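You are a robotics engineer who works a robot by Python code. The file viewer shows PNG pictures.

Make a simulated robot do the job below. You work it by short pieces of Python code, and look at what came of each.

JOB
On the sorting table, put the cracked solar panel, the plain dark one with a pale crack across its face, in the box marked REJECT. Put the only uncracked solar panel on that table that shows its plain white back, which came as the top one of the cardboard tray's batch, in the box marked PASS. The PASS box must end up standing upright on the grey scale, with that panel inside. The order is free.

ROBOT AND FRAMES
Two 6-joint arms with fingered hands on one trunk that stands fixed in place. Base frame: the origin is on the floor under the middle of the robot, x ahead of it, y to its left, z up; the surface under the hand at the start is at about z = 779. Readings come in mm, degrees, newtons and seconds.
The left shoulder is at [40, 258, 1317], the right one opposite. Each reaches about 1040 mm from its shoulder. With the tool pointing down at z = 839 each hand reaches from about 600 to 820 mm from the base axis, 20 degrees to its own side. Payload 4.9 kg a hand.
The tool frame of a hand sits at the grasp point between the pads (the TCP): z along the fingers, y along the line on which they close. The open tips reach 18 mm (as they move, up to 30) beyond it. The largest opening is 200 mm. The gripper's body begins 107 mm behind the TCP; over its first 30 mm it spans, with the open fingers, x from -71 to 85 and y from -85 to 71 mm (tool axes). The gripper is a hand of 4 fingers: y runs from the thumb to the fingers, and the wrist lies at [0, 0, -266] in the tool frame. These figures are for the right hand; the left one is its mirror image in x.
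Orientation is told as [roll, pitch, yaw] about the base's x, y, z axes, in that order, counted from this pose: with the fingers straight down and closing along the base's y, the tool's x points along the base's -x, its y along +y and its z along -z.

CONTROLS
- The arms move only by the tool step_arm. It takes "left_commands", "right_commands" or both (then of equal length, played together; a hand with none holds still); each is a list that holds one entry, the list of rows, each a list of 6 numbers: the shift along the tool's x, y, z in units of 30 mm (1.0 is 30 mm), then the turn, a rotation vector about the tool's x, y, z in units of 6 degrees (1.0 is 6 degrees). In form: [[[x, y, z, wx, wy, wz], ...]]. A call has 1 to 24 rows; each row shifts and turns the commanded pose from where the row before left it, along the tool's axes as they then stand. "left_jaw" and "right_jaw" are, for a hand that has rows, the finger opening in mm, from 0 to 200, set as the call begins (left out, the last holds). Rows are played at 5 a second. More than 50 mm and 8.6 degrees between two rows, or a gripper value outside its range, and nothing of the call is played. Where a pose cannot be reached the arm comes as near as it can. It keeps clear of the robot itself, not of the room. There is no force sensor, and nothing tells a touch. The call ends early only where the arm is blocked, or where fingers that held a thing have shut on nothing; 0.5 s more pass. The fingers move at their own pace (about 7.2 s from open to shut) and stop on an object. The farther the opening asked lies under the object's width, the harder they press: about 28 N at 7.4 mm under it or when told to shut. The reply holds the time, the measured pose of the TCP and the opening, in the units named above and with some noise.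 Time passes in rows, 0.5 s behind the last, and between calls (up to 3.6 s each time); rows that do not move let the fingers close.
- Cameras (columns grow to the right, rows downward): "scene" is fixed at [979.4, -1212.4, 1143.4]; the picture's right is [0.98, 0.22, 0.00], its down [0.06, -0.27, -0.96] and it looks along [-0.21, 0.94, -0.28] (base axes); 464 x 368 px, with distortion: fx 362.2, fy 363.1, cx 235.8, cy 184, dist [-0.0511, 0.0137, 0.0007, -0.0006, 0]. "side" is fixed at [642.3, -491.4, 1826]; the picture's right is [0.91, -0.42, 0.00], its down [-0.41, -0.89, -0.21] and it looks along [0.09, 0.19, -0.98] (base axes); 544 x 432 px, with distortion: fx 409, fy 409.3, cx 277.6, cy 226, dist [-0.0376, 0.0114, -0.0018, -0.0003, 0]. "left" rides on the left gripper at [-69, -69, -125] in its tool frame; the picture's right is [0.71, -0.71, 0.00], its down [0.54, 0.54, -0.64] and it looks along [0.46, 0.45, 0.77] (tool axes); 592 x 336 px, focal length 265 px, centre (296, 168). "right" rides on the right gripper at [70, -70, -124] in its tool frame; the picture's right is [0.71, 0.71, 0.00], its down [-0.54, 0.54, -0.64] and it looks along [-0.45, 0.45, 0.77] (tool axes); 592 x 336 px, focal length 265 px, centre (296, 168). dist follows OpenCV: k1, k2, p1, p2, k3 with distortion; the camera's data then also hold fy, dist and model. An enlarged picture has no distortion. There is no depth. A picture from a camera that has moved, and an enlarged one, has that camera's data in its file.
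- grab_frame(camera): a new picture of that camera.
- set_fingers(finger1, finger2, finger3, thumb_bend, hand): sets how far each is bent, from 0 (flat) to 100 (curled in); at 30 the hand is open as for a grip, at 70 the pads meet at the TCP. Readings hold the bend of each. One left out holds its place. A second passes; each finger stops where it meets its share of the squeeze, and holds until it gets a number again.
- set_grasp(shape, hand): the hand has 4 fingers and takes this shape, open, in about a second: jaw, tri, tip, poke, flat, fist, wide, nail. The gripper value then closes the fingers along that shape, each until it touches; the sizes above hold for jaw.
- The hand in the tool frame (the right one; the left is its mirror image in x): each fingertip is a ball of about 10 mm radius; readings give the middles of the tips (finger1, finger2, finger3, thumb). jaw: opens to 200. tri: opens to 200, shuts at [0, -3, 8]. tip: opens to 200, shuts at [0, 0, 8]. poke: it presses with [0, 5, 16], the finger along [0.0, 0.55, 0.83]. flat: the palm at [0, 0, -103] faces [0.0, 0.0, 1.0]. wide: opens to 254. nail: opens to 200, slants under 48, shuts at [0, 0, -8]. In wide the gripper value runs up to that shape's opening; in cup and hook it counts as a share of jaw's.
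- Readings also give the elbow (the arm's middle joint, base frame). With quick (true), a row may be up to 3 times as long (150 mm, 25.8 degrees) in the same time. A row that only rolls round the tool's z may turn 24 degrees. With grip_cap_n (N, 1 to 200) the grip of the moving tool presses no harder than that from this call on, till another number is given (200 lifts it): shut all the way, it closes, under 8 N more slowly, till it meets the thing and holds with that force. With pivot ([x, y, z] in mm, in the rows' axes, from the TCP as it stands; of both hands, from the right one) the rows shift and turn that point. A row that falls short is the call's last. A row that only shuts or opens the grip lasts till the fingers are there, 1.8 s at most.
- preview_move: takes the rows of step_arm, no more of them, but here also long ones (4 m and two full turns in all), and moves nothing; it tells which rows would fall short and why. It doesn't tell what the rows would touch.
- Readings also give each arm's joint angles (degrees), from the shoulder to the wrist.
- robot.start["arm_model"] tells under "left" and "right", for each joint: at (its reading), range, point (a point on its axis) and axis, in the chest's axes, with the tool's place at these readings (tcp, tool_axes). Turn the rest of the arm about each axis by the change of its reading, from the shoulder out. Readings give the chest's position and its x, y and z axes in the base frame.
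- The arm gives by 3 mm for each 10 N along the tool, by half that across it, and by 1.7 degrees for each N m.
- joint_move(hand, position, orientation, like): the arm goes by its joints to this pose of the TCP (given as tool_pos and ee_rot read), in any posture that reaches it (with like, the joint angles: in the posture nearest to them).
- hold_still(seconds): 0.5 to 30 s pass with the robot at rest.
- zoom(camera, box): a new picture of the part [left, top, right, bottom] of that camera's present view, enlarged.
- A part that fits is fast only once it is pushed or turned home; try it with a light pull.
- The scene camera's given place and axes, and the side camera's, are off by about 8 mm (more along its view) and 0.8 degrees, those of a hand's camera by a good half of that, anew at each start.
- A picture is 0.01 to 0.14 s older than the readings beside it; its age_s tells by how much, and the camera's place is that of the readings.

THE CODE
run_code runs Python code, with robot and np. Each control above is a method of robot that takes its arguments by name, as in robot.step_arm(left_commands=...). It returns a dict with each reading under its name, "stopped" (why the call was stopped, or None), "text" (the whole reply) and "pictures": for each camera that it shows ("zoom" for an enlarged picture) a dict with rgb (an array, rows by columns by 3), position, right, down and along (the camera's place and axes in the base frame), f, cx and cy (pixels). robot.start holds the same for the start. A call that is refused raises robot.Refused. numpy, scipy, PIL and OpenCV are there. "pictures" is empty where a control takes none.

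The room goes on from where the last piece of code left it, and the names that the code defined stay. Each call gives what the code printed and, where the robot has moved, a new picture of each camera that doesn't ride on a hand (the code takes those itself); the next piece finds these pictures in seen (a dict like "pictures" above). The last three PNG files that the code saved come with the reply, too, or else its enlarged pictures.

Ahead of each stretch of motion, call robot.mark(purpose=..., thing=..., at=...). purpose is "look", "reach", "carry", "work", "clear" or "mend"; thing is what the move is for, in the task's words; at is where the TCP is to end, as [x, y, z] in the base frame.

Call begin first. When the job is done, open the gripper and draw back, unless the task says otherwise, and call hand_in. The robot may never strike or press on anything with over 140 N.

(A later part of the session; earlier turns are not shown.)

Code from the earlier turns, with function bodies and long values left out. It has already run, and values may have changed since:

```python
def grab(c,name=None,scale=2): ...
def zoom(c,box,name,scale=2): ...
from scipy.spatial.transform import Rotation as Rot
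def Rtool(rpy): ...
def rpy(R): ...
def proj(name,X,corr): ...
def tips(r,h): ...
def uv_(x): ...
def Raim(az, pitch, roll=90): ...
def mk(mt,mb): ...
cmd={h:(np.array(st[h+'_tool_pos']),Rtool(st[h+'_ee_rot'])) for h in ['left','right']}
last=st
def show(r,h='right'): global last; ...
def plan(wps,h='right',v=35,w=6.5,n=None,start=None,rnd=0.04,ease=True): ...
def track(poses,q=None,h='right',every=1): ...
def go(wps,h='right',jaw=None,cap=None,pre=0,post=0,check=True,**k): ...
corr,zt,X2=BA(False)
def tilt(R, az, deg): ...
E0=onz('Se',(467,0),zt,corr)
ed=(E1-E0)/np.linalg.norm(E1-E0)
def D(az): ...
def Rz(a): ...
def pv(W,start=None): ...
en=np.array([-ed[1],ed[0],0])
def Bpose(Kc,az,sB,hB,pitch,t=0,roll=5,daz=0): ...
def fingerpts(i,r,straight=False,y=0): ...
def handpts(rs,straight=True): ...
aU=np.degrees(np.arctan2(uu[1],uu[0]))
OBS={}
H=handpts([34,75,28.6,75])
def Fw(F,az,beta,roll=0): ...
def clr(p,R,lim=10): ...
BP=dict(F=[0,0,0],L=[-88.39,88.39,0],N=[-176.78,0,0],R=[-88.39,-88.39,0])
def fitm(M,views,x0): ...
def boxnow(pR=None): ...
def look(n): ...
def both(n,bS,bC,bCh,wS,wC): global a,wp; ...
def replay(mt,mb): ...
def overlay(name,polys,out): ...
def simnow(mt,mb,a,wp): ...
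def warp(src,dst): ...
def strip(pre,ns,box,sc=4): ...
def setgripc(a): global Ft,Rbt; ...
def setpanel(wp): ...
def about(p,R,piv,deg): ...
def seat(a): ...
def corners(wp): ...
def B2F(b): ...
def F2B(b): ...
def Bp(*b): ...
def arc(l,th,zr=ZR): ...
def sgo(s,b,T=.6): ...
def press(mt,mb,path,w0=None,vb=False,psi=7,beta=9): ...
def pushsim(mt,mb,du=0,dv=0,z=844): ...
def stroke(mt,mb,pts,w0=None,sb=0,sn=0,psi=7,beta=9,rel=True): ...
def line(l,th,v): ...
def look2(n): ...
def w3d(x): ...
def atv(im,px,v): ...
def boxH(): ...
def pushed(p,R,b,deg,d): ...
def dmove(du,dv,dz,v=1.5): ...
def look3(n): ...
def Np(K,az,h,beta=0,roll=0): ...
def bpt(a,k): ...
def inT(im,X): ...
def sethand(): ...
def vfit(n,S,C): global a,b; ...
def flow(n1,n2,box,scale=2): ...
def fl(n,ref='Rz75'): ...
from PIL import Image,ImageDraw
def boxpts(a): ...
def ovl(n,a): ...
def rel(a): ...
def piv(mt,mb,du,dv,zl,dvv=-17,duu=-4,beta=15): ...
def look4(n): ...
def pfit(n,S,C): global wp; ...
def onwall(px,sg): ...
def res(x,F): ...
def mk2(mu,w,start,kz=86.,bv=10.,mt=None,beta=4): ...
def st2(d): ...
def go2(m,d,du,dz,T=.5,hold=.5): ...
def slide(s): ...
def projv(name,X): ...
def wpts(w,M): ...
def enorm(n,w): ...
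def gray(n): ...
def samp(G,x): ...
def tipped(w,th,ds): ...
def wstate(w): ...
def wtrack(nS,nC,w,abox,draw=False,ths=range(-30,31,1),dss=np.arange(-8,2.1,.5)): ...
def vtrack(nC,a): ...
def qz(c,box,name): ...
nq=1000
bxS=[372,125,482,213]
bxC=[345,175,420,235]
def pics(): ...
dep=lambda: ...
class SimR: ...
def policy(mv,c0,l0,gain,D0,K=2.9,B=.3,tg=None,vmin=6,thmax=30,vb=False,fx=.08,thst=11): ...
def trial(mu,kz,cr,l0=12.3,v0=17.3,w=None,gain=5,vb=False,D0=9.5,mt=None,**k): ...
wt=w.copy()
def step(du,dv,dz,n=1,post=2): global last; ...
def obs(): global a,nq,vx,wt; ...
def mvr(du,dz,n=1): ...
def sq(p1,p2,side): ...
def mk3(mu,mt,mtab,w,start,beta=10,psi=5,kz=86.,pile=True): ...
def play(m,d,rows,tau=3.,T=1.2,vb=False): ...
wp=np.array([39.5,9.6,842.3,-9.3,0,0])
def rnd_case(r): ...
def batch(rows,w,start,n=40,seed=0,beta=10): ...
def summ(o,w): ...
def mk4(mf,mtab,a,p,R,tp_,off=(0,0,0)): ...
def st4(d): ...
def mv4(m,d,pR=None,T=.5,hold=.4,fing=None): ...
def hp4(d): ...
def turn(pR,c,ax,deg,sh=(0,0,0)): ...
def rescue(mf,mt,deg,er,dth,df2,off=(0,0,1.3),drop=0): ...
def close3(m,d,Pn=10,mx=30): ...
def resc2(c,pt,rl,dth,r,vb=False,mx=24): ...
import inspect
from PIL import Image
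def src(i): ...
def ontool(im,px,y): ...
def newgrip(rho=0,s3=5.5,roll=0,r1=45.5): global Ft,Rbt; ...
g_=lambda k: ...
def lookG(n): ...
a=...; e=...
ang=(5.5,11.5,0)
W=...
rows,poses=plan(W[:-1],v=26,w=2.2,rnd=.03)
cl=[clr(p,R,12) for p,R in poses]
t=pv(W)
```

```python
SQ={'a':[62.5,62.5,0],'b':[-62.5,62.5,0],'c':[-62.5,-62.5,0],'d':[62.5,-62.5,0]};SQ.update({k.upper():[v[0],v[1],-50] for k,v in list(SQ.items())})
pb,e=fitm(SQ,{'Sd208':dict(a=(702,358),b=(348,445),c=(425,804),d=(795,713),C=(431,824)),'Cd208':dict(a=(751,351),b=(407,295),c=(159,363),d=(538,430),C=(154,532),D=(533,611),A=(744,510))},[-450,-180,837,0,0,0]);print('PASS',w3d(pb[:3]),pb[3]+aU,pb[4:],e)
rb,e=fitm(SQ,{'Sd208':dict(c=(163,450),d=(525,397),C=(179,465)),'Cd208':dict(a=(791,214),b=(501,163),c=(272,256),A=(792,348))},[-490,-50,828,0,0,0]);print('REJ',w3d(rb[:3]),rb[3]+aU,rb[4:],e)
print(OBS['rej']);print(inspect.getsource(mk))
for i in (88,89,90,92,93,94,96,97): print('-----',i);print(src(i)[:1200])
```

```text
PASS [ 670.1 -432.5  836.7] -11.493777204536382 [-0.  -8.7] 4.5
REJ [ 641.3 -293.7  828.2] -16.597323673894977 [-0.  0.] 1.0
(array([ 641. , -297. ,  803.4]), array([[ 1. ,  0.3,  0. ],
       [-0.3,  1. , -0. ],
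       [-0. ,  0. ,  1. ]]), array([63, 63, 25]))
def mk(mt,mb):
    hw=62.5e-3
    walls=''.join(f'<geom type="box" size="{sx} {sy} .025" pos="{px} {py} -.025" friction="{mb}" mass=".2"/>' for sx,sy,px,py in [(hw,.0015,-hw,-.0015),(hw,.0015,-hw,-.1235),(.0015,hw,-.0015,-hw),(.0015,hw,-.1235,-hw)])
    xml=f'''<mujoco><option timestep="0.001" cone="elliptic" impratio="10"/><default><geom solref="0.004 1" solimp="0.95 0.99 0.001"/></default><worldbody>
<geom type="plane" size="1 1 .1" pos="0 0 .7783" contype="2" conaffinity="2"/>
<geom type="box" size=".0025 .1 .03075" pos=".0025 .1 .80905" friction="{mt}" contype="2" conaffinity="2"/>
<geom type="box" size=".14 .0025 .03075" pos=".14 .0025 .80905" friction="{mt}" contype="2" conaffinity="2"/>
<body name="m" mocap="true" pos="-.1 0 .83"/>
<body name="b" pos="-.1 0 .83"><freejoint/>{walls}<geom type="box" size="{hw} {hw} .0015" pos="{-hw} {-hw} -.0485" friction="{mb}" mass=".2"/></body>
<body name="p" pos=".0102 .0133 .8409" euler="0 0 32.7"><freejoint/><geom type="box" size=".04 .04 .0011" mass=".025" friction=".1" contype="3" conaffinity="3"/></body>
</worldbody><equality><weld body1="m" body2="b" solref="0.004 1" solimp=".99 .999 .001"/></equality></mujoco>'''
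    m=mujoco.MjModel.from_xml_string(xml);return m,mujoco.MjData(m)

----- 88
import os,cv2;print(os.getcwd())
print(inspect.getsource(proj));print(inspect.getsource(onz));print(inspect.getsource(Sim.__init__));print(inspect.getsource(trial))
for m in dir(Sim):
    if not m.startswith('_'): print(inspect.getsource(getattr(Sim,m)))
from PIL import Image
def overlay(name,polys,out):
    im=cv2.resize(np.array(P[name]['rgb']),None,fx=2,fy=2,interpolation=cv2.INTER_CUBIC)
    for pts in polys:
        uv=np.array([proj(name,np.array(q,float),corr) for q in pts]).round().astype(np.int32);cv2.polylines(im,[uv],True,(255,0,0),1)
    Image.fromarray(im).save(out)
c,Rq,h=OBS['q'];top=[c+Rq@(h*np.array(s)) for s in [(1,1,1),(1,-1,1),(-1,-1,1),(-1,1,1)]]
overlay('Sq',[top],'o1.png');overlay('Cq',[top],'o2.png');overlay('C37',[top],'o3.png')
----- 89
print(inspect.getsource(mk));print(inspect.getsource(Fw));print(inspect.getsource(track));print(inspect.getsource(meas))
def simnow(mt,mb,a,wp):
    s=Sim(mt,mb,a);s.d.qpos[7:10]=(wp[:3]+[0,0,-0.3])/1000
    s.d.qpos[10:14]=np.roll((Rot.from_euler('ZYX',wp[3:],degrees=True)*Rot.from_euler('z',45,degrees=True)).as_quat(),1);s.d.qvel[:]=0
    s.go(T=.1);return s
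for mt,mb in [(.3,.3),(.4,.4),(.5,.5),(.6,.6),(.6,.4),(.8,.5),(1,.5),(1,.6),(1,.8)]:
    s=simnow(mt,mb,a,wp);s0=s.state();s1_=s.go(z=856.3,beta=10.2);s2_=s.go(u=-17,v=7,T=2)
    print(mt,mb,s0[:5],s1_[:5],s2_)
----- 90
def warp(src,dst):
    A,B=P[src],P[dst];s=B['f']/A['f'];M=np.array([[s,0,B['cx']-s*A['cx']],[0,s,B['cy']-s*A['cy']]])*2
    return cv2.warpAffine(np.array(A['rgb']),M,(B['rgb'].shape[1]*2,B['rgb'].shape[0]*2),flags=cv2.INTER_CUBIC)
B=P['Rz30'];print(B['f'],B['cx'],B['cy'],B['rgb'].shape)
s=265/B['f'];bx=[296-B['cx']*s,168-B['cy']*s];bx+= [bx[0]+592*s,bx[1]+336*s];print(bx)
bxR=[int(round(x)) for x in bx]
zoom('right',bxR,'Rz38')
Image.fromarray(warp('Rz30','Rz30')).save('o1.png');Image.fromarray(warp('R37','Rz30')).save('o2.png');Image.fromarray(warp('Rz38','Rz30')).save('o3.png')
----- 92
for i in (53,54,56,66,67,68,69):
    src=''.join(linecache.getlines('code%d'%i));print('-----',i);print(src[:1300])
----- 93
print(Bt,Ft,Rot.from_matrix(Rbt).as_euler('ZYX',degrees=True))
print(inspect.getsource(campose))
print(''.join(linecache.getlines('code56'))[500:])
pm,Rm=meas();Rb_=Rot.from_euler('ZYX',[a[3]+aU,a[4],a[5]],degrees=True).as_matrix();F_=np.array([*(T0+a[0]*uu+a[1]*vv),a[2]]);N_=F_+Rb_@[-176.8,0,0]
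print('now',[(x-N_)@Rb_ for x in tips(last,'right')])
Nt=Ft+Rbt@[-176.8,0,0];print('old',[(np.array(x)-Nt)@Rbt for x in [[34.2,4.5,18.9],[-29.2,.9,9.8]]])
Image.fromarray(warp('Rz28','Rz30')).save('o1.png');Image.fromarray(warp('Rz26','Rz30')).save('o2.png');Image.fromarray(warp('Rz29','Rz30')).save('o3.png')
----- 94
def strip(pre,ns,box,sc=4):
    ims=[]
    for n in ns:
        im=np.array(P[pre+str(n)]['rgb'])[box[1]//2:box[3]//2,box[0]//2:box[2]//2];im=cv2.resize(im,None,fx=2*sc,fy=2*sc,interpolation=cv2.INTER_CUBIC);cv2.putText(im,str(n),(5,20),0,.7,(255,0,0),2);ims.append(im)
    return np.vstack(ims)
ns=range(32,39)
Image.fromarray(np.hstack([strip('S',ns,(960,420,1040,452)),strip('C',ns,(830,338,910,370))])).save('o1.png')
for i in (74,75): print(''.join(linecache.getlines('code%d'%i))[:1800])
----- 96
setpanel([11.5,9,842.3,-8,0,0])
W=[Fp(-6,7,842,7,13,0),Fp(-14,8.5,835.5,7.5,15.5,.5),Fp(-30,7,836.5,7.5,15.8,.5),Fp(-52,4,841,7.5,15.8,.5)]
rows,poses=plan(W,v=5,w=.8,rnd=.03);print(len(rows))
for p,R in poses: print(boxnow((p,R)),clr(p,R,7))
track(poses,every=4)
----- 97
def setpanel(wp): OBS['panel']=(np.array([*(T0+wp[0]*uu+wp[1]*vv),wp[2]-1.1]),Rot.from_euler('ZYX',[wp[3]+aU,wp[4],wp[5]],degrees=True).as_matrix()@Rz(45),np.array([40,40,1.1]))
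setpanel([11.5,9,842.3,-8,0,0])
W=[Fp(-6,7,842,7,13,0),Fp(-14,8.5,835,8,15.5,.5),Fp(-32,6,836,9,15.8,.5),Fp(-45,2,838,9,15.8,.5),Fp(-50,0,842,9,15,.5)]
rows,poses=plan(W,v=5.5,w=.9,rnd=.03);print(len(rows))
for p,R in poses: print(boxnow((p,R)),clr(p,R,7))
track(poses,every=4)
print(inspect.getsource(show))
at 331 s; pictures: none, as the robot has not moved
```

```python
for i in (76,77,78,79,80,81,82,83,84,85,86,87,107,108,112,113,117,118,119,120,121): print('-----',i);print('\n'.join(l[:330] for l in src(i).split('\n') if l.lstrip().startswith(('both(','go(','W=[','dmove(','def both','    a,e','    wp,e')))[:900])
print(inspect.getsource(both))
ns=[33,34,35,36,37,38];M_=Image.new('RGB',(600*3,484*2))
for i,n in enumerate(ns): 
    im=Image.fromarray(g_('C%d'%n)).resize((600,484),Image.LANCZOS);ImageDraw.Draw(im).text((4,4),str(n));M_.paste(im,(600*(i%3),484*(i//3)))
M_.save('hist.png')
wp_keep=wp.copy();a_keep=a.copy()
for i in range(70,113):
    for l in src(i).split('\n'):
        if l.startswith('both('):
            print('##',i,l[:8])
            try: exec(l.split(';')[0])
            except Exception as ex: print(ex)
wp=wp_keep;a=a_keep
```

```text
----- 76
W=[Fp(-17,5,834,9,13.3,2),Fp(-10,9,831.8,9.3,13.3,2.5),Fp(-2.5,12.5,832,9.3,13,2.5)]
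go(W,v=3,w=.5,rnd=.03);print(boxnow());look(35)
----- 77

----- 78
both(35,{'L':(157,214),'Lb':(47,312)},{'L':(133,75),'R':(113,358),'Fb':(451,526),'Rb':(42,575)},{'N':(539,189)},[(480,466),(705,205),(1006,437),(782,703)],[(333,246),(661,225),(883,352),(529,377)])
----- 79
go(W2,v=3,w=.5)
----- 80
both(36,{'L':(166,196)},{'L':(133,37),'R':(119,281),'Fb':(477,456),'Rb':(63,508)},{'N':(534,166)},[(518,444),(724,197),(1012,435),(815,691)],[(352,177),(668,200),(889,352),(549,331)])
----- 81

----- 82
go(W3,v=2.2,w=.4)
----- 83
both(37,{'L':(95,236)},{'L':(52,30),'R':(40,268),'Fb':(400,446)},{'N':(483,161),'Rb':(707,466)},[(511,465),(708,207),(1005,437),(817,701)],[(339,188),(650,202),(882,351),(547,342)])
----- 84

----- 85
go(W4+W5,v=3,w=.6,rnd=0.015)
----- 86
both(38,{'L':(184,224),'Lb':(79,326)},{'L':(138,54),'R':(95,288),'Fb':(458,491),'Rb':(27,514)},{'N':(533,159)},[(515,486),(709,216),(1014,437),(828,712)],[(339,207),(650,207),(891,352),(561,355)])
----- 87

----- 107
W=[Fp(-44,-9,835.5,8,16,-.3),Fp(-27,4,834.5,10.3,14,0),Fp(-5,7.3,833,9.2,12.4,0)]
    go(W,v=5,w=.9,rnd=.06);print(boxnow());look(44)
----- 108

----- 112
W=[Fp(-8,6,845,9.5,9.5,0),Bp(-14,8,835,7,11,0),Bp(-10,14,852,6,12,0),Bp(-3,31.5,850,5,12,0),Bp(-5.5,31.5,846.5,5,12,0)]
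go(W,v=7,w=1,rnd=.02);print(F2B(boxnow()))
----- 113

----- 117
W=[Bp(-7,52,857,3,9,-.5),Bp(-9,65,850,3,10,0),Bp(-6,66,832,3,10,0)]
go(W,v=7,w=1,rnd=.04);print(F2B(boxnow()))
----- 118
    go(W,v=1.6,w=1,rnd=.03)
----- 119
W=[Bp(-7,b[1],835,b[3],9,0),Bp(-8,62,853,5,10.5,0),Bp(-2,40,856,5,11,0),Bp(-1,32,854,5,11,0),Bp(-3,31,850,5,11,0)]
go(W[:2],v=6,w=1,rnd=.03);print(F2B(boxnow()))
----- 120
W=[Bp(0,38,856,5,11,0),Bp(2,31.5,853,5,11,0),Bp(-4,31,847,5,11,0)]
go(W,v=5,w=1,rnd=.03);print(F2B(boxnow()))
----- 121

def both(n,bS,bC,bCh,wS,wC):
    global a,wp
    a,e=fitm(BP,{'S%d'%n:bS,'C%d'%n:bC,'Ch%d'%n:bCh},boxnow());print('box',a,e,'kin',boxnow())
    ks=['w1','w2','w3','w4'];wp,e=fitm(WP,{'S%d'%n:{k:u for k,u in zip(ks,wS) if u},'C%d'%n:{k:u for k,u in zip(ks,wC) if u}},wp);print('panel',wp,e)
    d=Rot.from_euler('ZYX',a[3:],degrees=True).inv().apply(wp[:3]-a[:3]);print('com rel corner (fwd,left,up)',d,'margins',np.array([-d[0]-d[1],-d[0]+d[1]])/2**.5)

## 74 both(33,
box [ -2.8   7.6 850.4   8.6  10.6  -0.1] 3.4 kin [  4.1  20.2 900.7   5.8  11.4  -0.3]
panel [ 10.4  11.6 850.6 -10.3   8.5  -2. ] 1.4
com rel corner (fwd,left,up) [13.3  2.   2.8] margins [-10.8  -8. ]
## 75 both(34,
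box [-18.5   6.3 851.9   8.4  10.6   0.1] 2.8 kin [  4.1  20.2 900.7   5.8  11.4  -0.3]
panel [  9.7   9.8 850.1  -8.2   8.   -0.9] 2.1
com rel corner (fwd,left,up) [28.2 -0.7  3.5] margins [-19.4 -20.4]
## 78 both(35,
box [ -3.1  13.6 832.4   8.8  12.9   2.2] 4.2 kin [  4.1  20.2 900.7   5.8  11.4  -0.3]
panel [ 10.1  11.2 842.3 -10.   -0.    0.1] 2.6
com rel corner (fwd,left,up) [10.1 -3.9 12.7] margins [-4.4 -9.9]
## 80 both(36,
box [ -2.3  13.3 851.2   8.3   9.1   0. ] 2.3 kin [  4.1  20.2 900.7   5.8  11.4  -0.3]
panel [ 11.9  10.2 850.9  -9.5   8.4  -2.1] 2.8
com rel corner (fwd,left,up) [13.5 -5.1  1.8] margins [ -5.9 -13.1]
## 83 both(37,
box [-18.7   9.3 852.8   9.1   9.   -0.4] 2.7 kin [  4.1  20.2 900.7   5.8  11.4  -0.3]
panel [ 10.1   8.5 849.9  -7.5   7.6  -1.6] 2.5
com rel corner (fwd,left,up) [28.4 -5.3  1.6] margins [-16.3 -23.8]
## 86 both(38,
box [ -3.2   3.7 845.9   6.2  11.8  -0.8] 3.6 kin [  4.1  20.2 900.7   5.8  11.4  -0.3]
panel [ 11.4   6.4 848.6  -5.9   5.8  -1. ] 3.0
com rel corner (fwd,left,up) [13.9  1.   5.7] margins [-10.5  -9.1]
at 331 s; pictures: hist.png
```

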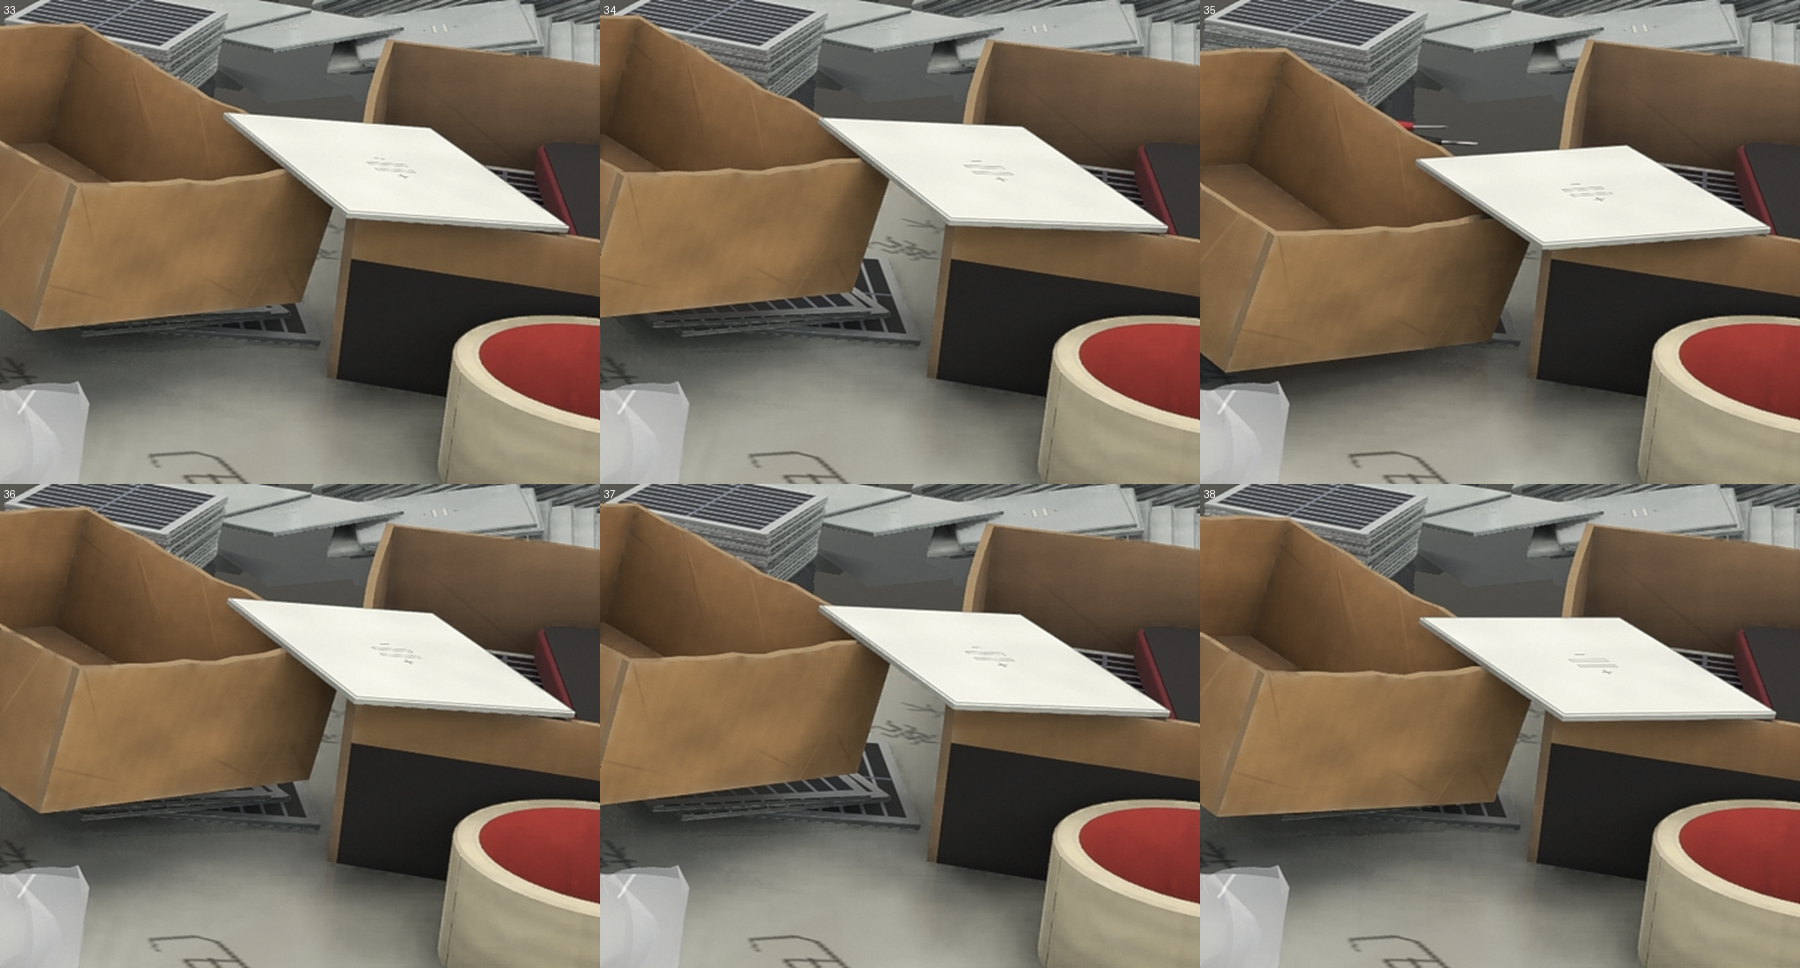

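```python
OBS['rej']=(np.array([641.3,-293.7,803.4]),Rz(-16.6),np.array([63,63,25]))
Rpb=Rot.from_euler('ZYX',[pb[3]+aU,pb[4],pb[5]],degrees=True);cg=w3d(pb[:3])+Rpb.apply([0,0,-14]);Rg=Rtool([0,0,pb[3]+aU]);pg=cg+[0,0,8];print(pg)
az=-29;Kn=E0+ed*215-en*33;Kn[2]=778.4;cen=Kn+88.4*D(az);p1=np.array([*cen[:2],828.4-14+8]);R1=Rtool([0,0,az+45])
W=[([860,-345,945],Rtool([0,-52,-8])),([730,-410,935],Rtool([0,-16,-11])),(pg+[0,0,70],Rg),(pg+[0,0,42],Rg)]
W2=[(pg,Rg),(pg+[0,0,30],Rg),([520,-440,860],Rtool([0,0,2])),(p1+[0,0,20],R1),(p1,R1),(p1+[0,0,32],R1)]
rows,poses=plan(W+W2,v=28,w=4.5,rnd=.01);track(poses,every=4);print(pv(W+W2))
R1b=Rtool([0,0,az-45]);W2b=[(pg,Rg),(pg+[0,0,30],Rg),([520,-440,860],Rtool([0,0,-40])),(p1+[0,0,20],R1b),(p1,R1b),(p1+[0,0,32],R1b)];print(pv(W+W2b))
```

```text
[ 669.7 -434.6  830.8]
0 [ 956.2 -318.   930.7] [ -4.2 -71.8  -0.7] [ 40.8   3.2   0.   47.7  -2.6 -19.7 -76. ] 0.0
4 [ 878.1 -339.9  942.3] [ -0.3 -55.7  -7.1] [ 32.6   5.8   0.   72.1  14.3 -57.7 -67.6] 0.0
8 [ 810.7 -369.6  941.2] [  0.3 -38.4  -9.3] [ 33.2  10.3   0.   79.1  31.  -88.5 -57.2] 0.0
12 [ 747.8 -401.1  936.4] [  0.1 -20.9 -10.6] [  36.6   14.9    0.    77.9   49.  -115.2  -45.2] 0.0
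16 [ 682.8 -429.2  908.2] [  0.   -3.5 -11.4] [  38.8   18.4    0.    71.3   66.8 -137.1  -33.1] 0.0
20 [ 669.4 -434.6  847.8] [  0.    0.  -11.5] [  37.    18.1    0.    65.3   61.6 -129.7  -39.3] 0.0
24 [ 573.9 -438.   860.3] [ 0.   0.  -2.9] [  21.    26.     0.    89.3   82.  -142.9  -31.4] 0.0
28 [ 465.8 -434.8  853.2] [0.  0.  7.4] [   1.8   39.9    0.   108.9   92.1 -134.7  -34.7] 0.0
32 [ 378.9 -426.4  829.6] [ 0.  0. 16.] [ -18.3   58.2    0.   120.8   88.6 -108.4  -45.5] 0.0
34 [ 378.9 -426.4  854.4] [ 0.  0. 16.] [ -19.    65.7    0.   122.9   92.6 -104.6  -43.4] 0.0
every row is in reach
every row is in reach
at 331 s; pictures: scene, side
```

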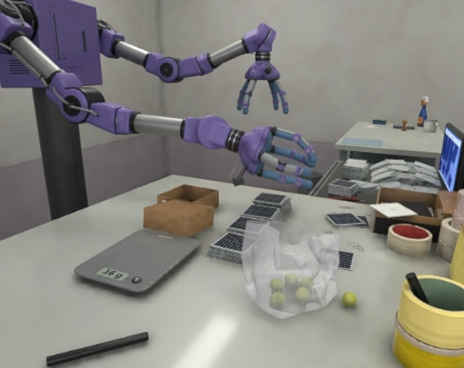

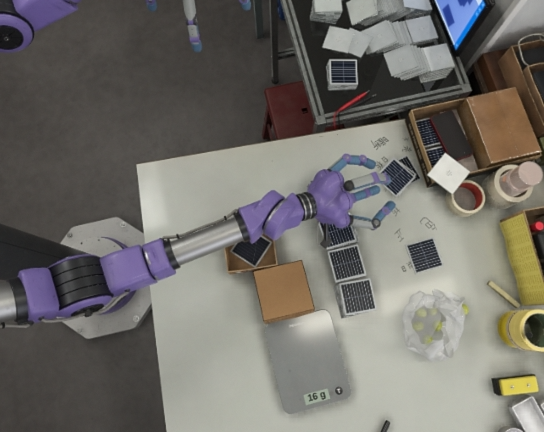

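```python
robot.mark(purpose="mend",thing="PASS box, pick it up after its fall",at=[float(x) for x in pg])
show(robot.set_fingers(finger1=39,finger3=39,finger2=12,thumb_bend=12,hand='right'))
go(W,v=28,w=4.2,rnd=.04,cap=10);print(tips(last,'right'))
grab('right','R209');zoom('scene',[100,130,260,258],'Cd209')
```

```text
t 331.9 stop None pos [966.7, -314.6, 928.9] rot [-6.3, -73.5, 1.9] gap 120.8 bend [47.0, 32.0, 51.0, 36.0]
  q [43.1, 2.9, 0.0, 42.3, -5.9, -14.0, -76.4] tips [[60.9, -0.2, 19.9], [0.1, 105.3, 5.7], [-56.5, 0.8, 11.6], [0.3, -119.7, 0.1]]
  cmd [ 964.6 -315.6  929.4] [ -5.2 -73.5   0.5]
t 336.6 stop None pos [671.7, -433.8, 871.8] rot [-0.1, -0.3, -11.3] gap 147.5 bend [39.0, 12.0, 39.0, 13.0]
  q [38.1, 18.3, 0.0, 66.9, 64.5, -134.0, -36.5] tips [[87.1, 0.1, 8.0], [-0.9, 136.0, -7.2], [-86.5, -0.2, 8.1], [0.0, -136.6, -7.4]]
  cmd [ 669.7 -434.6  872.8] [  0.    0.  -11.5]
   ["right joints allow a turn about the tool's z of: [200.0, -130.0]"]
[[ 586.3 -416.7  863.3]
 [ 699.2 -300.6  878.8]
 [ 756.5 -451.   864.2]
 [ 644.9 -567.7  879.4]]
Cd209 (374, 464, 3) 1043.1 394.1 158.0
at 337 s; pictures: scene, side, R209.png, Cd209.png
```

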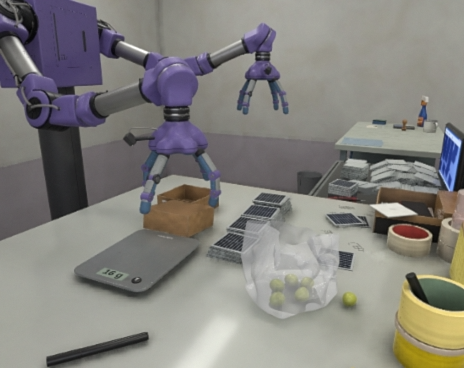

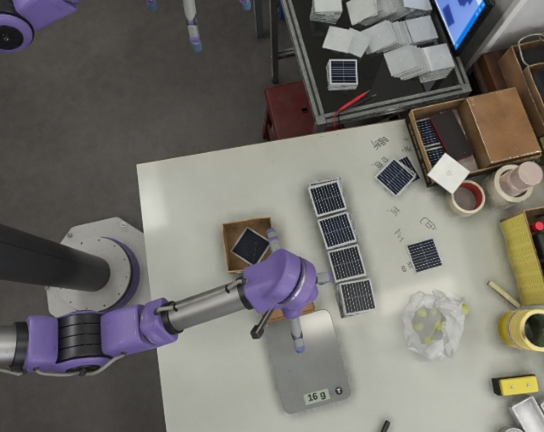

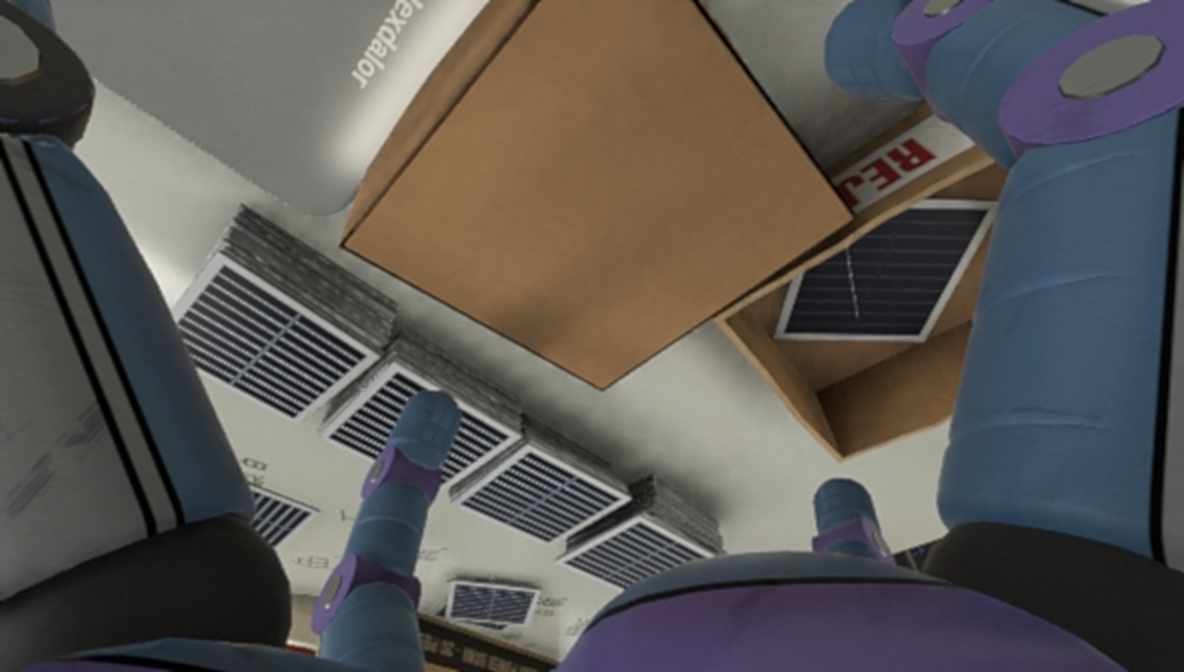

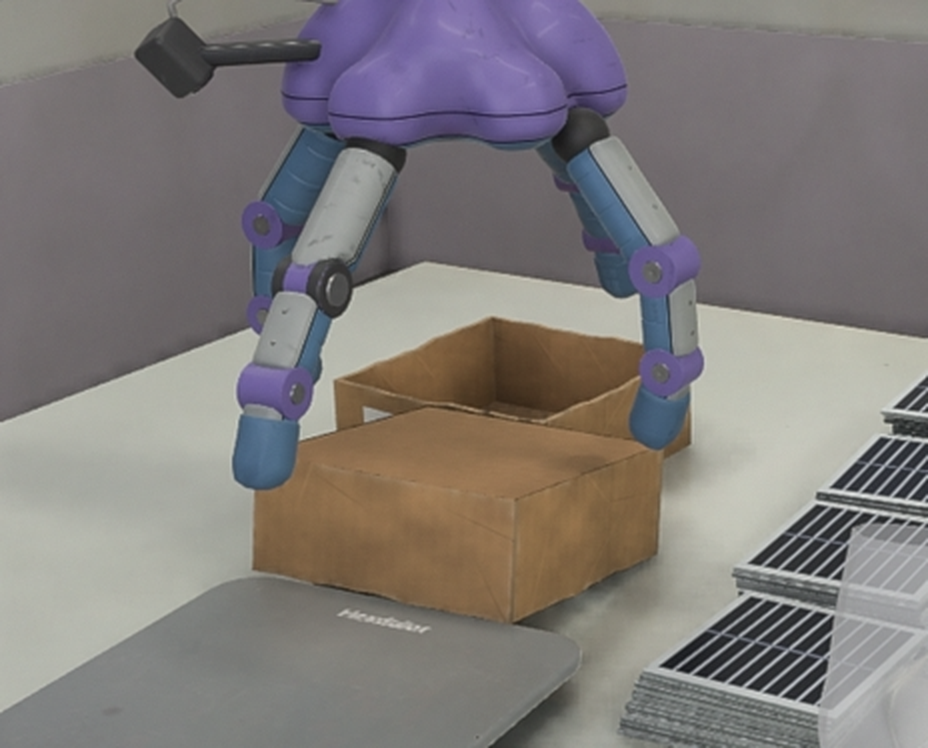

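```python
print([ (proj('R209',w3d(pb[:3])+Rpb.apply(SQ[k]),corr)).round() for k in 'abd'],'seen (603,390) (855,215) (339,246)')
Rg2=Rz(pb[3]+aU)@Rtool([4,0,0]);pg2=cg+[-1.5,0,0]-Rg2@[0,0,8]
go([(pg2,Rg2)],v=12,w=2);print(tips(last,'right'))
show(robot.set_fingers(finger1=47,finger3=47,hand='right'));show(robot.hold_still(seconds=.8))
T_=np.array(last['right_fingertips'])
if T_[0,0]-T_[2,0]>137.5:
    robot.mark(purpose="mend",thing="PASS box, set it with a corner over the table's edge",at=[float(x) for x in p1])
    go([(pg2+[-1,-5,14],Rg2),(pg2+[-8,-8,32],Rg2)],v=12)
grab('right','R210');zoom('scene',[100,130,260,258],'Cd210')
```

```text
[array([602., 390.]), array([856., 217.]), array([339., 247.])] seen (603,390) (855,215) (339,246)
t 338.2 stop None pos [669.4, -435.7, 828.5] rot [4.0, 0.1, -11.3] gap 147.5 bend [39.0, 12.0, 39.0, 13.0]
  q [36.7, 19.5, 0.0, 62.5, 63.5, -124.8, -43.3] tips [[87.1, 0.1, 8.0], [-0.9, 136.0, -7.2], [-86.5, -0.2, 8.1], [0.0, -136.6, -7.4]]
  cmd [ 668.1 -435.1  830.8] [  4.    0.  -11.5]
   ["right joints allow a turn about the tool's z of: [210.0, -120.0]"]
[[ 584.1 -418.   820.7]
 [ 696.8 -303.3  845.2]
 [ 754.3 -452.3  820.3]
 [ 642.6 -569.8  826.4]]
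t 339.5 stop None pos [669.4, -435.6, 828.5] rot [4.0, 0.1, -11.3] gap 140.5 bend [46.0, 12.0, 46.0, 10.0]
  q [36.6, 19.4, 0.0, 62.5, 63.5, -124.8, -43.2] tips [[71.3, -0.4, 9.0], [-0.9, 136.0, -7.2], [-70.3, -0.3, 9.2], [-0.2, -136.2, -8.9]]
  cmd [ 668.1 -435.1  830.8] [  4.    0.  -11.5]
t 340.3 stop None pos [669.4, -435.6, 828.5] rot [4.0, 0.1, -11.3] gap 138.9 bend [46.0, 12.0, 46.0, 31.0]
  q [36.6, 19.4, 0.0, 62.5, 63.5, -124.8, -43.2] tips [[70.2, 0.1, 10.0], [-0.9, 136.0, -7.2], [-70.3, -0.3, 9.2], [-0.6, -135.7, -7.4]]
  cmd [ 668.1 -435.1  830.8] [  4.    0.  -11.5]
t 341.5 stop None pos [662.5, -443.7, 863.8] rot [3.8, -0.1, -11.3] gap 138.9 bend [46.0, 12.0, 46.0, 31.0]
  q [36.2, 21.5, 0.0, 67.4, 70.1, -132.0, -37.7] tips [[70.2, 0.1, 10.0], [-0.9, 136.0, -7.2], [-68.9, 1.1, 9.0], [-0.6, -135.7, -7.4]]
  cmd [ 660.1 -443.1  862.8] [  4.    0.  -11.5]
   ["right joints allow a turn about the tool's z of: [210.0, -130.0]"]
Cd210 (374, 464, 3) 1043.1 394.1 158.0
at 342 s; pictures: scene, side, R210.png, Cd210.png
```

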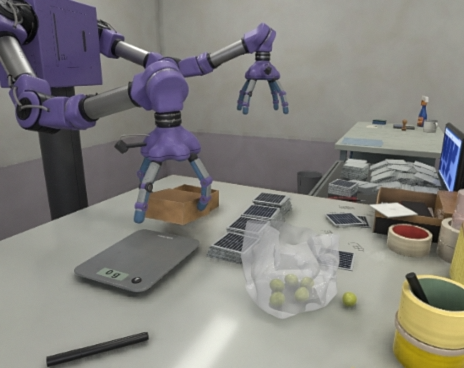

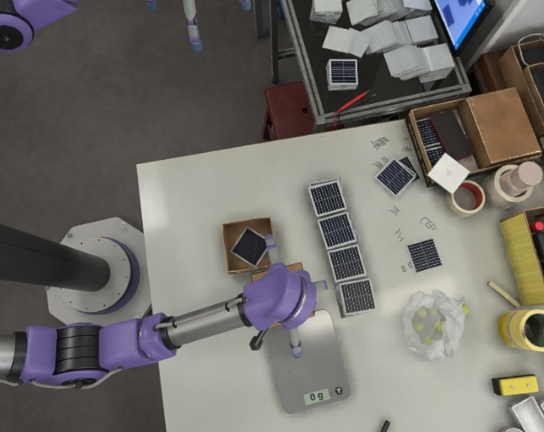

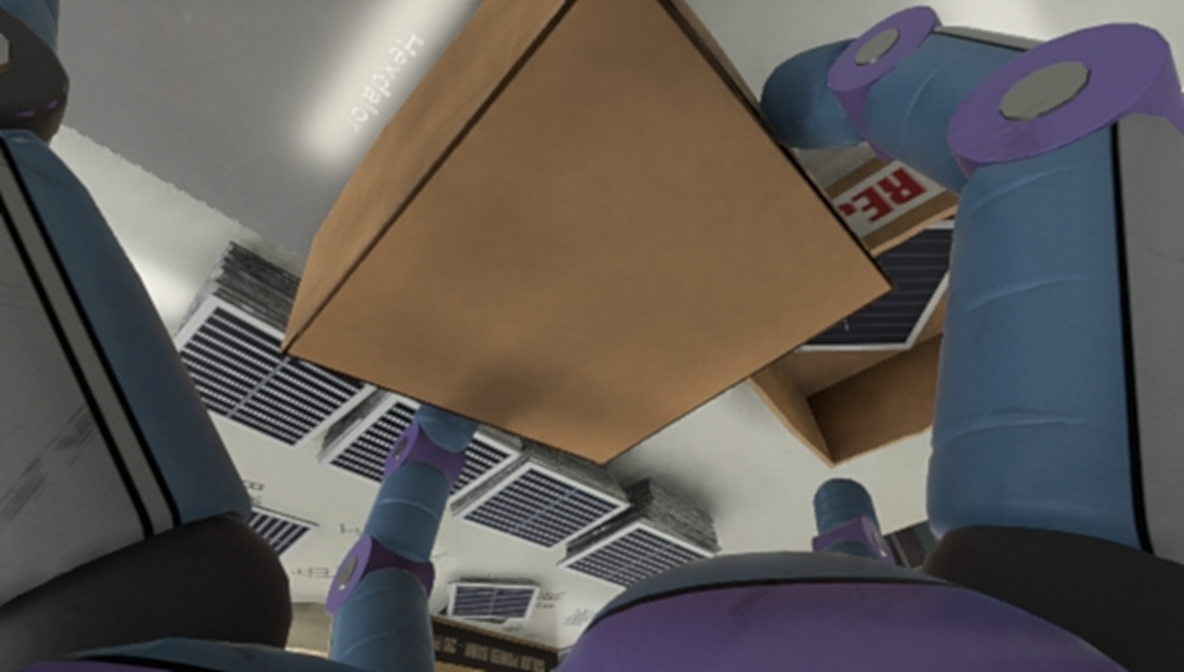

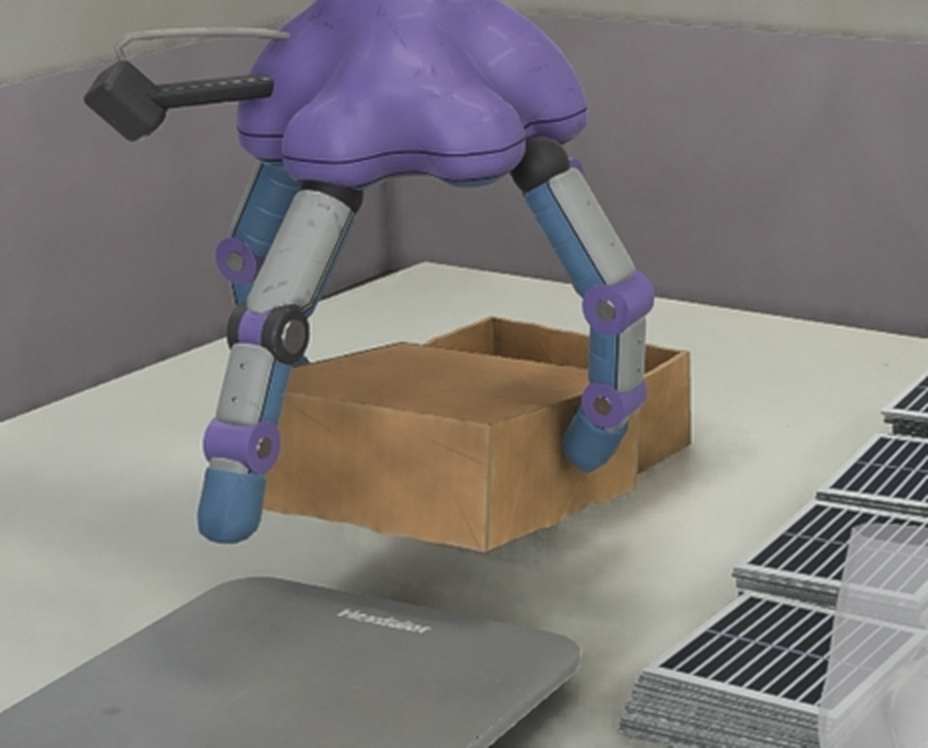

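```python
pb,e=fitm(SQ,{'R210':dict(a=(603,464),b=(892,288),d=(281,352)),'Cd210':dict(b=(404,343),d=(491,423),D=(488,552),A=(635,489))},pb);print('PASS',w3d(pb[:3]),pb[3]+aU,pb[4:],e)
def toplace(pb,c,yaw):
    pm,Rm=cmd['right'];Rb_=Rot.from_euler('ZYX',[pb[3]+aU,pb[4],pb[5]],degrees=True).as_matrix();dR=Rz(yaw)@Rb_.T;return np.array(c)+dR@(pm-w3d(pb[:3])),dR@Rm
p1,R1=toplace(pb,[*cen[:2],828.6],az+45);print(p1,rpy(R1))
p,R=cmd['right'];W=[([560,-452,862],Rz(6)@R),(p1+[15,0,22],R1),(p1+[0,0,12],R1)];t=pv(W);print(t)
if 'every row' in t and e<6:
    go(W,v=24,w=3.5);grab('right','R211');zoom('scene',[10,160,130,255],'Cp211')
```

```text
PASS [ 664.4 -440.7  869.4] -11.448886822129097 [-0.3 -8.8] 4.6
[ 375.9 -429.6  821.6] [12.8  0.3 16. ]
every row is in reach
t 345.0 stop None pos [377.7, -430.9, 831.5] rot [12.7, 0.2, 16.2] gap 138.9 bend [46.0, 12.0, 46.0, 31.0]
  q [-20.0, 68.4, 0.0, 113.4, 103.8, -94.4, -58.2] tips [[70.2, 0.1, 10.0], [-0.9, 136.0, -7.2], [-68.9, 1.1, 9.0], [-0.6, -135.7, -7.4]]
  cmd [ 375.9 -429.6  833.6] [12.8  0.3 16. ]
   ["right joints allow a turn about the tool's z of: [230.0, -110.0]"]
Cp211 (374, 464, 3) 1356.6 861.5 97.7
at 345 s; pictures: scene, side, R211.png, Cp211.png
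```

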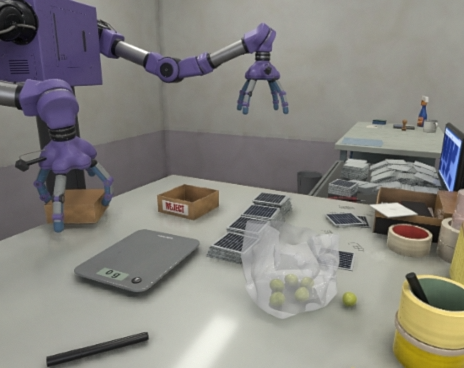

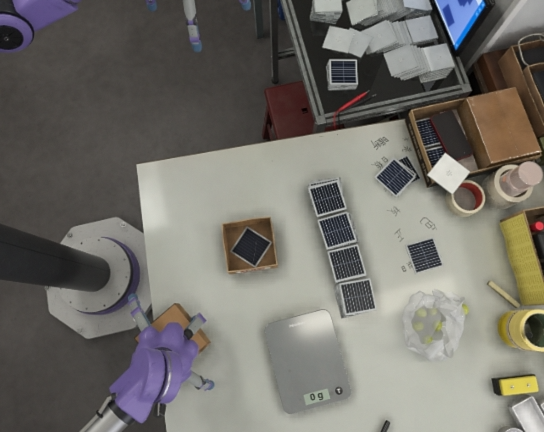

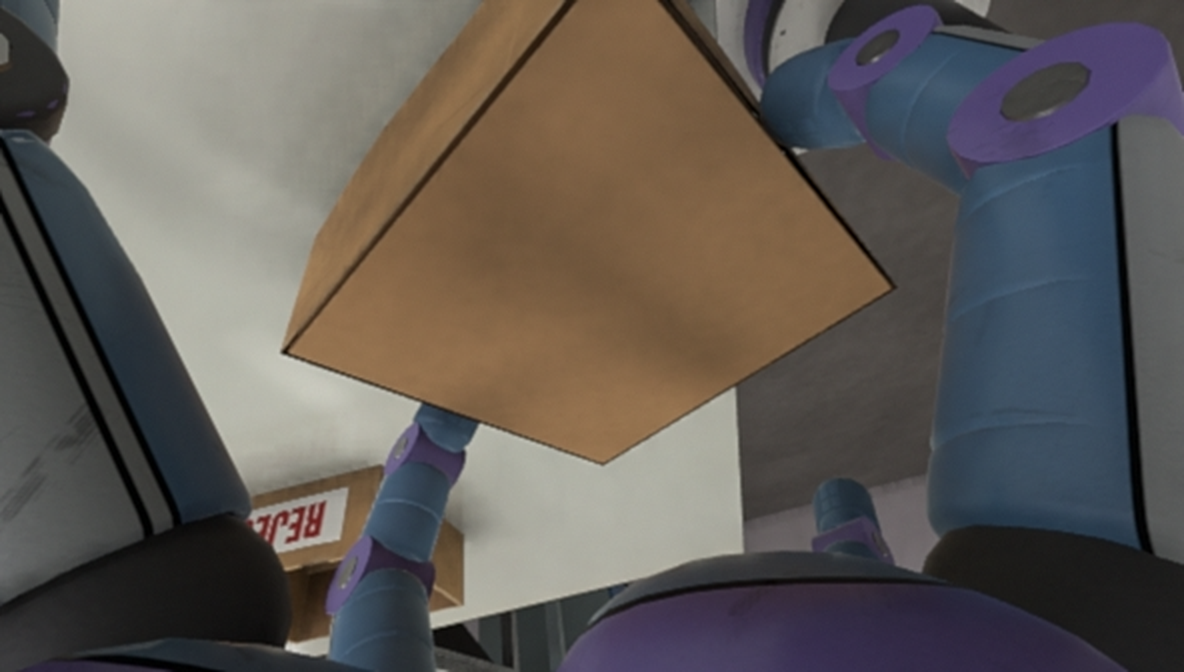

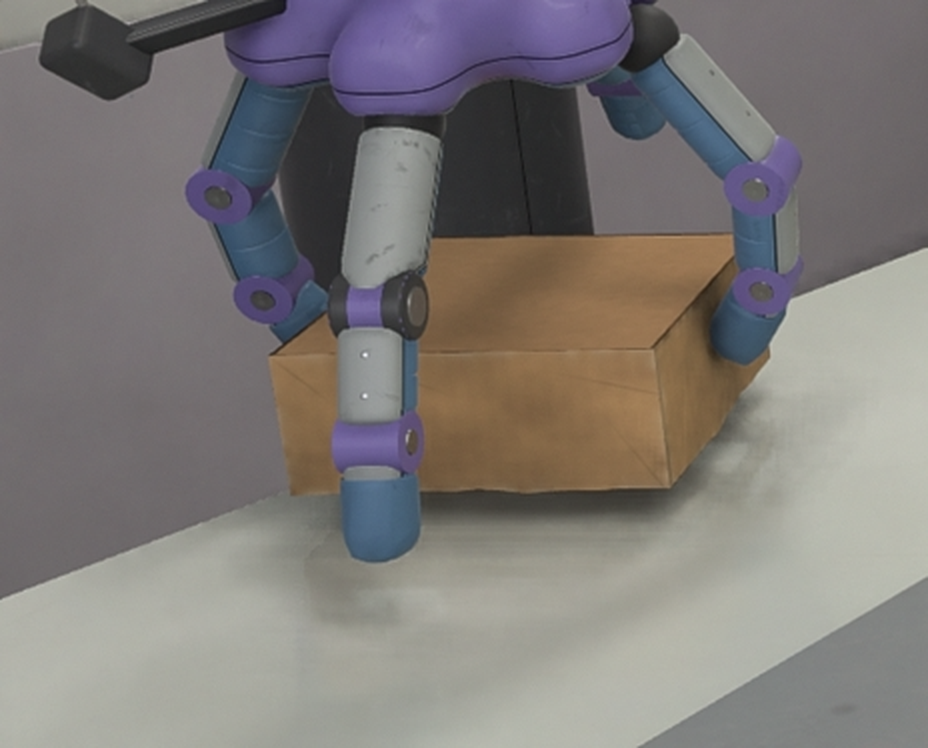

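```python
pb,e=fitm(SQ,{'R211':dict(a=(603,464),b=(895,288),d=(281,352)),'Cp211':dict(c=(268,356),d=(654,349),C=(291,496),D=(670,488),A=(770,357))},[*uv_(np.array([*cen[:2],838])),az+45-aU,0,0]);print('PASS',w3d(pb[:3]),pb[3]+aU,pb[4:],e,cen)
p2,R2=toplace(pb,[*cen[:2],828.4],az+45);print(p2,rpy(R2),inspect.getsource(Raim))
if e<6 and np.linalg.norm(p2-p1)<5:
    go([(p2,R2)],n=3)
    robot.mark(purpose="mend",thing="PASS box, grip its corner anew",at=[float(x) for x in Kn+[0,0,10]])
    show(robot.set_fingers(finger1=41,finger3=41,hand='right'))
    go([(p2+[0,0,36],R2),(p2+[50,0,78],tilt(Rtool([6,0,4]),az,12))],v=20,w=4)
    show(robot.set_grasp(shape='flat',hand='right'))
    zoom('scene',[10,160,130,255],'Cp212');grab('right','R212')
```

```text
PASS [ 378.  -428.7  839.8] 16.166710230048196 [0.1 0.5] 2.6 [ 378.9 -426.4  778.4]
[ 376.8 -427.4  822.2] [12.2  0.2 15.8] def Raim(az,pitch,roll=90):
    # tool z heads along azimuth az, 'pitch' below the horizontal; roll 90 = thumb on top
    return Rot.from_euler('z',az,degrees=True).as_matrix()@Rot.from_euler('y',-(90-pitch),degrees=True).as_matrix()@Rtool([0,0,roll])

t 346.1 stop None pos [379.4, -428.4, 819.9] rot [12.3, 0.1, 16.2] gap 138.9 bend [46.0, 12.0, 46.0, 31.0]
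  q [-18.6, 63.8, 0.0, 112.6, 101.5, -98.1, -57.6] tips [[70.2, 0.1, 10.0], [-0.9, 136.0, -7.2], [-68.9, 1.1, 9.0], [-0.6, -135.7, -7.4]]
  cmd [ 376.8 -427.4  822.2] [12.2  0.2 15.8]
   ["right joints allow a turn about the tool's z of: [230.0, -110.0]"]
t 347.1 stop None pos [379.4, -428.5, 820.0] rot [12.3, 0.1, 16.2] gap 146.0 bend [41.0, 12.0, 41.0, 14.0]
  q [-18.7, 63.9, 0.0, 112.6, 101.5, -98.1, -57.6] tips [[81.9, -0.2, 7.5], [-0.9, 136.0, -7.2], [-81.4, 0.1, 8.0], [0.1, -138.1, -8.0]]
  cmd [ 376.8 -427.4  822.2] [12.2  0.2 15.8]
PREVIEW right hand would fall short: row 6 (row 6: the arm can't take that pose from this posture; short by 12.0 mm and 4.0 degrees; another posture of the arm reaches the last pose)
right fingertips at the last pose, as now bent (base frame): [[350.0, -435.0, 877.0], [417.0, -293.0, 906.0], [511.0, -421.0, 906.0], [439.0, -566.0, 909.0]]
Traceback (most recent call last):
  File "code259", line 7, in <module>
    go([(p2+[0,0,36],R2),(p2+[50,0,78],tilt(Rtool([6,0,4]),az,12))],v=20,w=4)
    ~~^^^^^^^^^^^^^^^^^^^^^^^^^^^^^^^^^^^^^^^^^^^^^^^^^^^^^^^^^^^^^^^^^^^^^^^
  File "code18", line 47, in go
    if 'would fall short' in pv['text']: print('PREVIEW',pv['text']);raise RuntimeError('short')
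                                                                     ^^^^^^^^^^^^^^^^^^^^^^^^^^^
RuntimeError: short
at 347 s; pictures: scene, side
```

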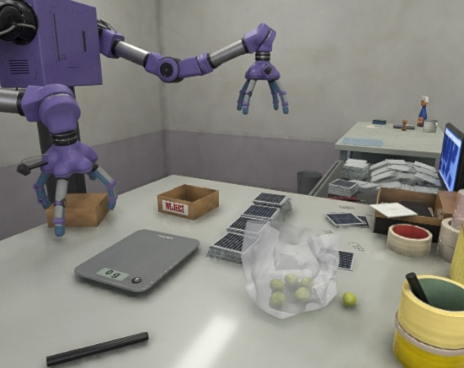

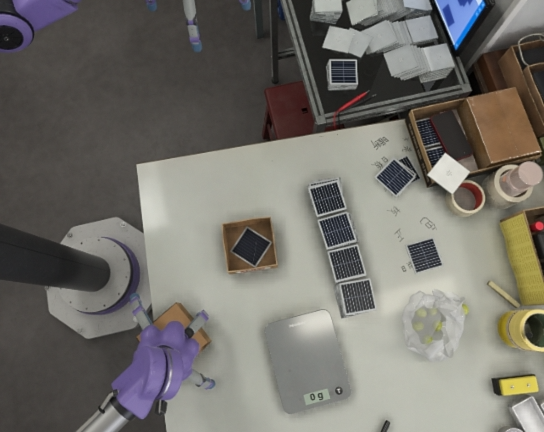

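```python
zoom('scene',[10,160,130,255],'Cp212');grab('right','R212')
Bt=np.array([36.7,5.7,20.2]);Kc=Kn+[1,0,0];OBS['pass']=(Kc+88.4*D(az)+[0,0,25],Rz(az+45),np.array([62.5,62.5,25]))
def flatH():
    h=handpts([36.7]*4,straight=False)
    for i in range(4): h['f%d'%(i+1)]=np.array(fingerpts(i,36.7,True))
    return h
Hf=flatH();Ho=handpts([82,136,82,136],straight=False)
for wp1 in [(p2+[95,5,80],Raim(-12,80,12)),(p2+[110,0,85],Raim(-15,78,15)),(p2+[80,10,80],Raim(-10,84,14))]:
  for wp2 in [Bpose(Kc,az,150,88,50,roll=10,t=50),Bpose(Kc,az,180,90,50,roll=10,t=50)]:
    Wa=[(p2+[0,0,36],R2),wp1];Wb=[wp2,Bpose(Kc,az,105,78,22,t=25),Bpose(Kc,az,30,72,8),Bpose(Kc,az,-17,68,3),Bpose(Kc,az,-20,30,1),Bpose(Kc,az,-20,-6,-3,roll=0,t=3)]
    print(pv(Wa+Wb))
rows,poses=plan(Wa+Wb,v=25,w=4.5,rnd=.01);track(poses,every=2)
```

```text
Cp212 (374, 464, 3) 1356.6 861.5 97.7
every row is in reach
every row is in reach
every row is in reach
every row is in reach
every row is in reach
every row is in reach
0 [ 376.8 -427.4  832.1] [12.2  0.2 15.8] [-20.3  68.3   0.  114.2 103.  -94.4 -57. ] 0.0
2 [ 389.4 -425.8  865.1] [10.  -0.6 13.9] [-20.1  75.3   0.  117.2 104.7 -90.7 -52.5] 0.0
4 [ 425.8 -421.3  885.2] [ 3.7 -3.2  8.5] [  -9.6   60.7    0.   119.    98.3 -110.8  -37.4] 0.0
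6 [ 457.8 -418.1  902.2] [-1.8 -6.9  3.4] [  -3.1   49.7    0.   120.2   92.1 -124.9  -26.9] 0.0
8 [ 467.1 -421.5  903.6] [ -4.2 -13.9  -1. ] [  -7.6   53.2    0.   123.9   81.3 -112.9  -25.5] 0.0
10 [ 476.1 -425.1  904.8] [ -6.  -21.1  -5.3] [ -11.7   54.6    0.   127.    70.1 -104.5  -21.9] 0.0
12 [ 485.1 -428.7  906. ] [ -7.4 -28.5  -9.5] [ -14.7   52.2    0.   129.2   57.8 -100.   -18. ] 0.0
14 [ 494.  -432.3  907.2] [ -8.2 -35.9 -13.9] [-16.8  45.8   0.  130.4  44.2 -97.3 -16.4] 0.0
16 [ 481.8 -430.3  906.2] [ -8.8 -44.  -16.2] [-23.7  42.    0.  133.5  27.5 -89.7 -14.3] 0.0
18 [ 451.6 -423.6  903.2] [ -9.8 -52.8 -16.4] [-34.3  36.7   0.  136.8   6.1 -78.  -12.8] 0.0
20 [ 421.4 -416.9  900.3] [-11.1 -61.6 -16.2] [-43.1  25.9   0.  137.  -18.1 -63.  -13. ] 0.0
22 [ 385.4 -408.9  896.8] [-13.9 -69.9 -14.3] [-50.9  14.8   0.  135.1 -46.1 -47.   -5.7] 0.0
24 [ 337.7 -398.2  892.1] [-22.8 -77.3  -5.7] [-58.5   5.9   0.  131.4 -82.3 -37.7  18.4] 0.0
26 [ 292.5 -380.8  887.2] [-42.2 -82.6  13.5] [ -63.5   -2.     0.   126.7 -114.9  -39.4   47.2] 0.0
28 [ 268.2 -367.4  860.7] [-70.5 -84.7  41.6] [ -62.8   -5.4    0.   118.9 -128.3  -46.8   63.1] 0.0
30 [ 265.1 -365.8  817.8] [-146.5  -87.6  117.5] [ -56.9   -4.2    0.   107.6 -130.1  -56.5   75.4] 0.0
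31 [ 264.5 -365.5  808. ] [-180.  -87.  151.] [ -55.4   -4.     0.   104.7 -130.3  -59.    78.7] 0.0
at 347 s; pictures: scene, side, Cp212.png, R212.png
```

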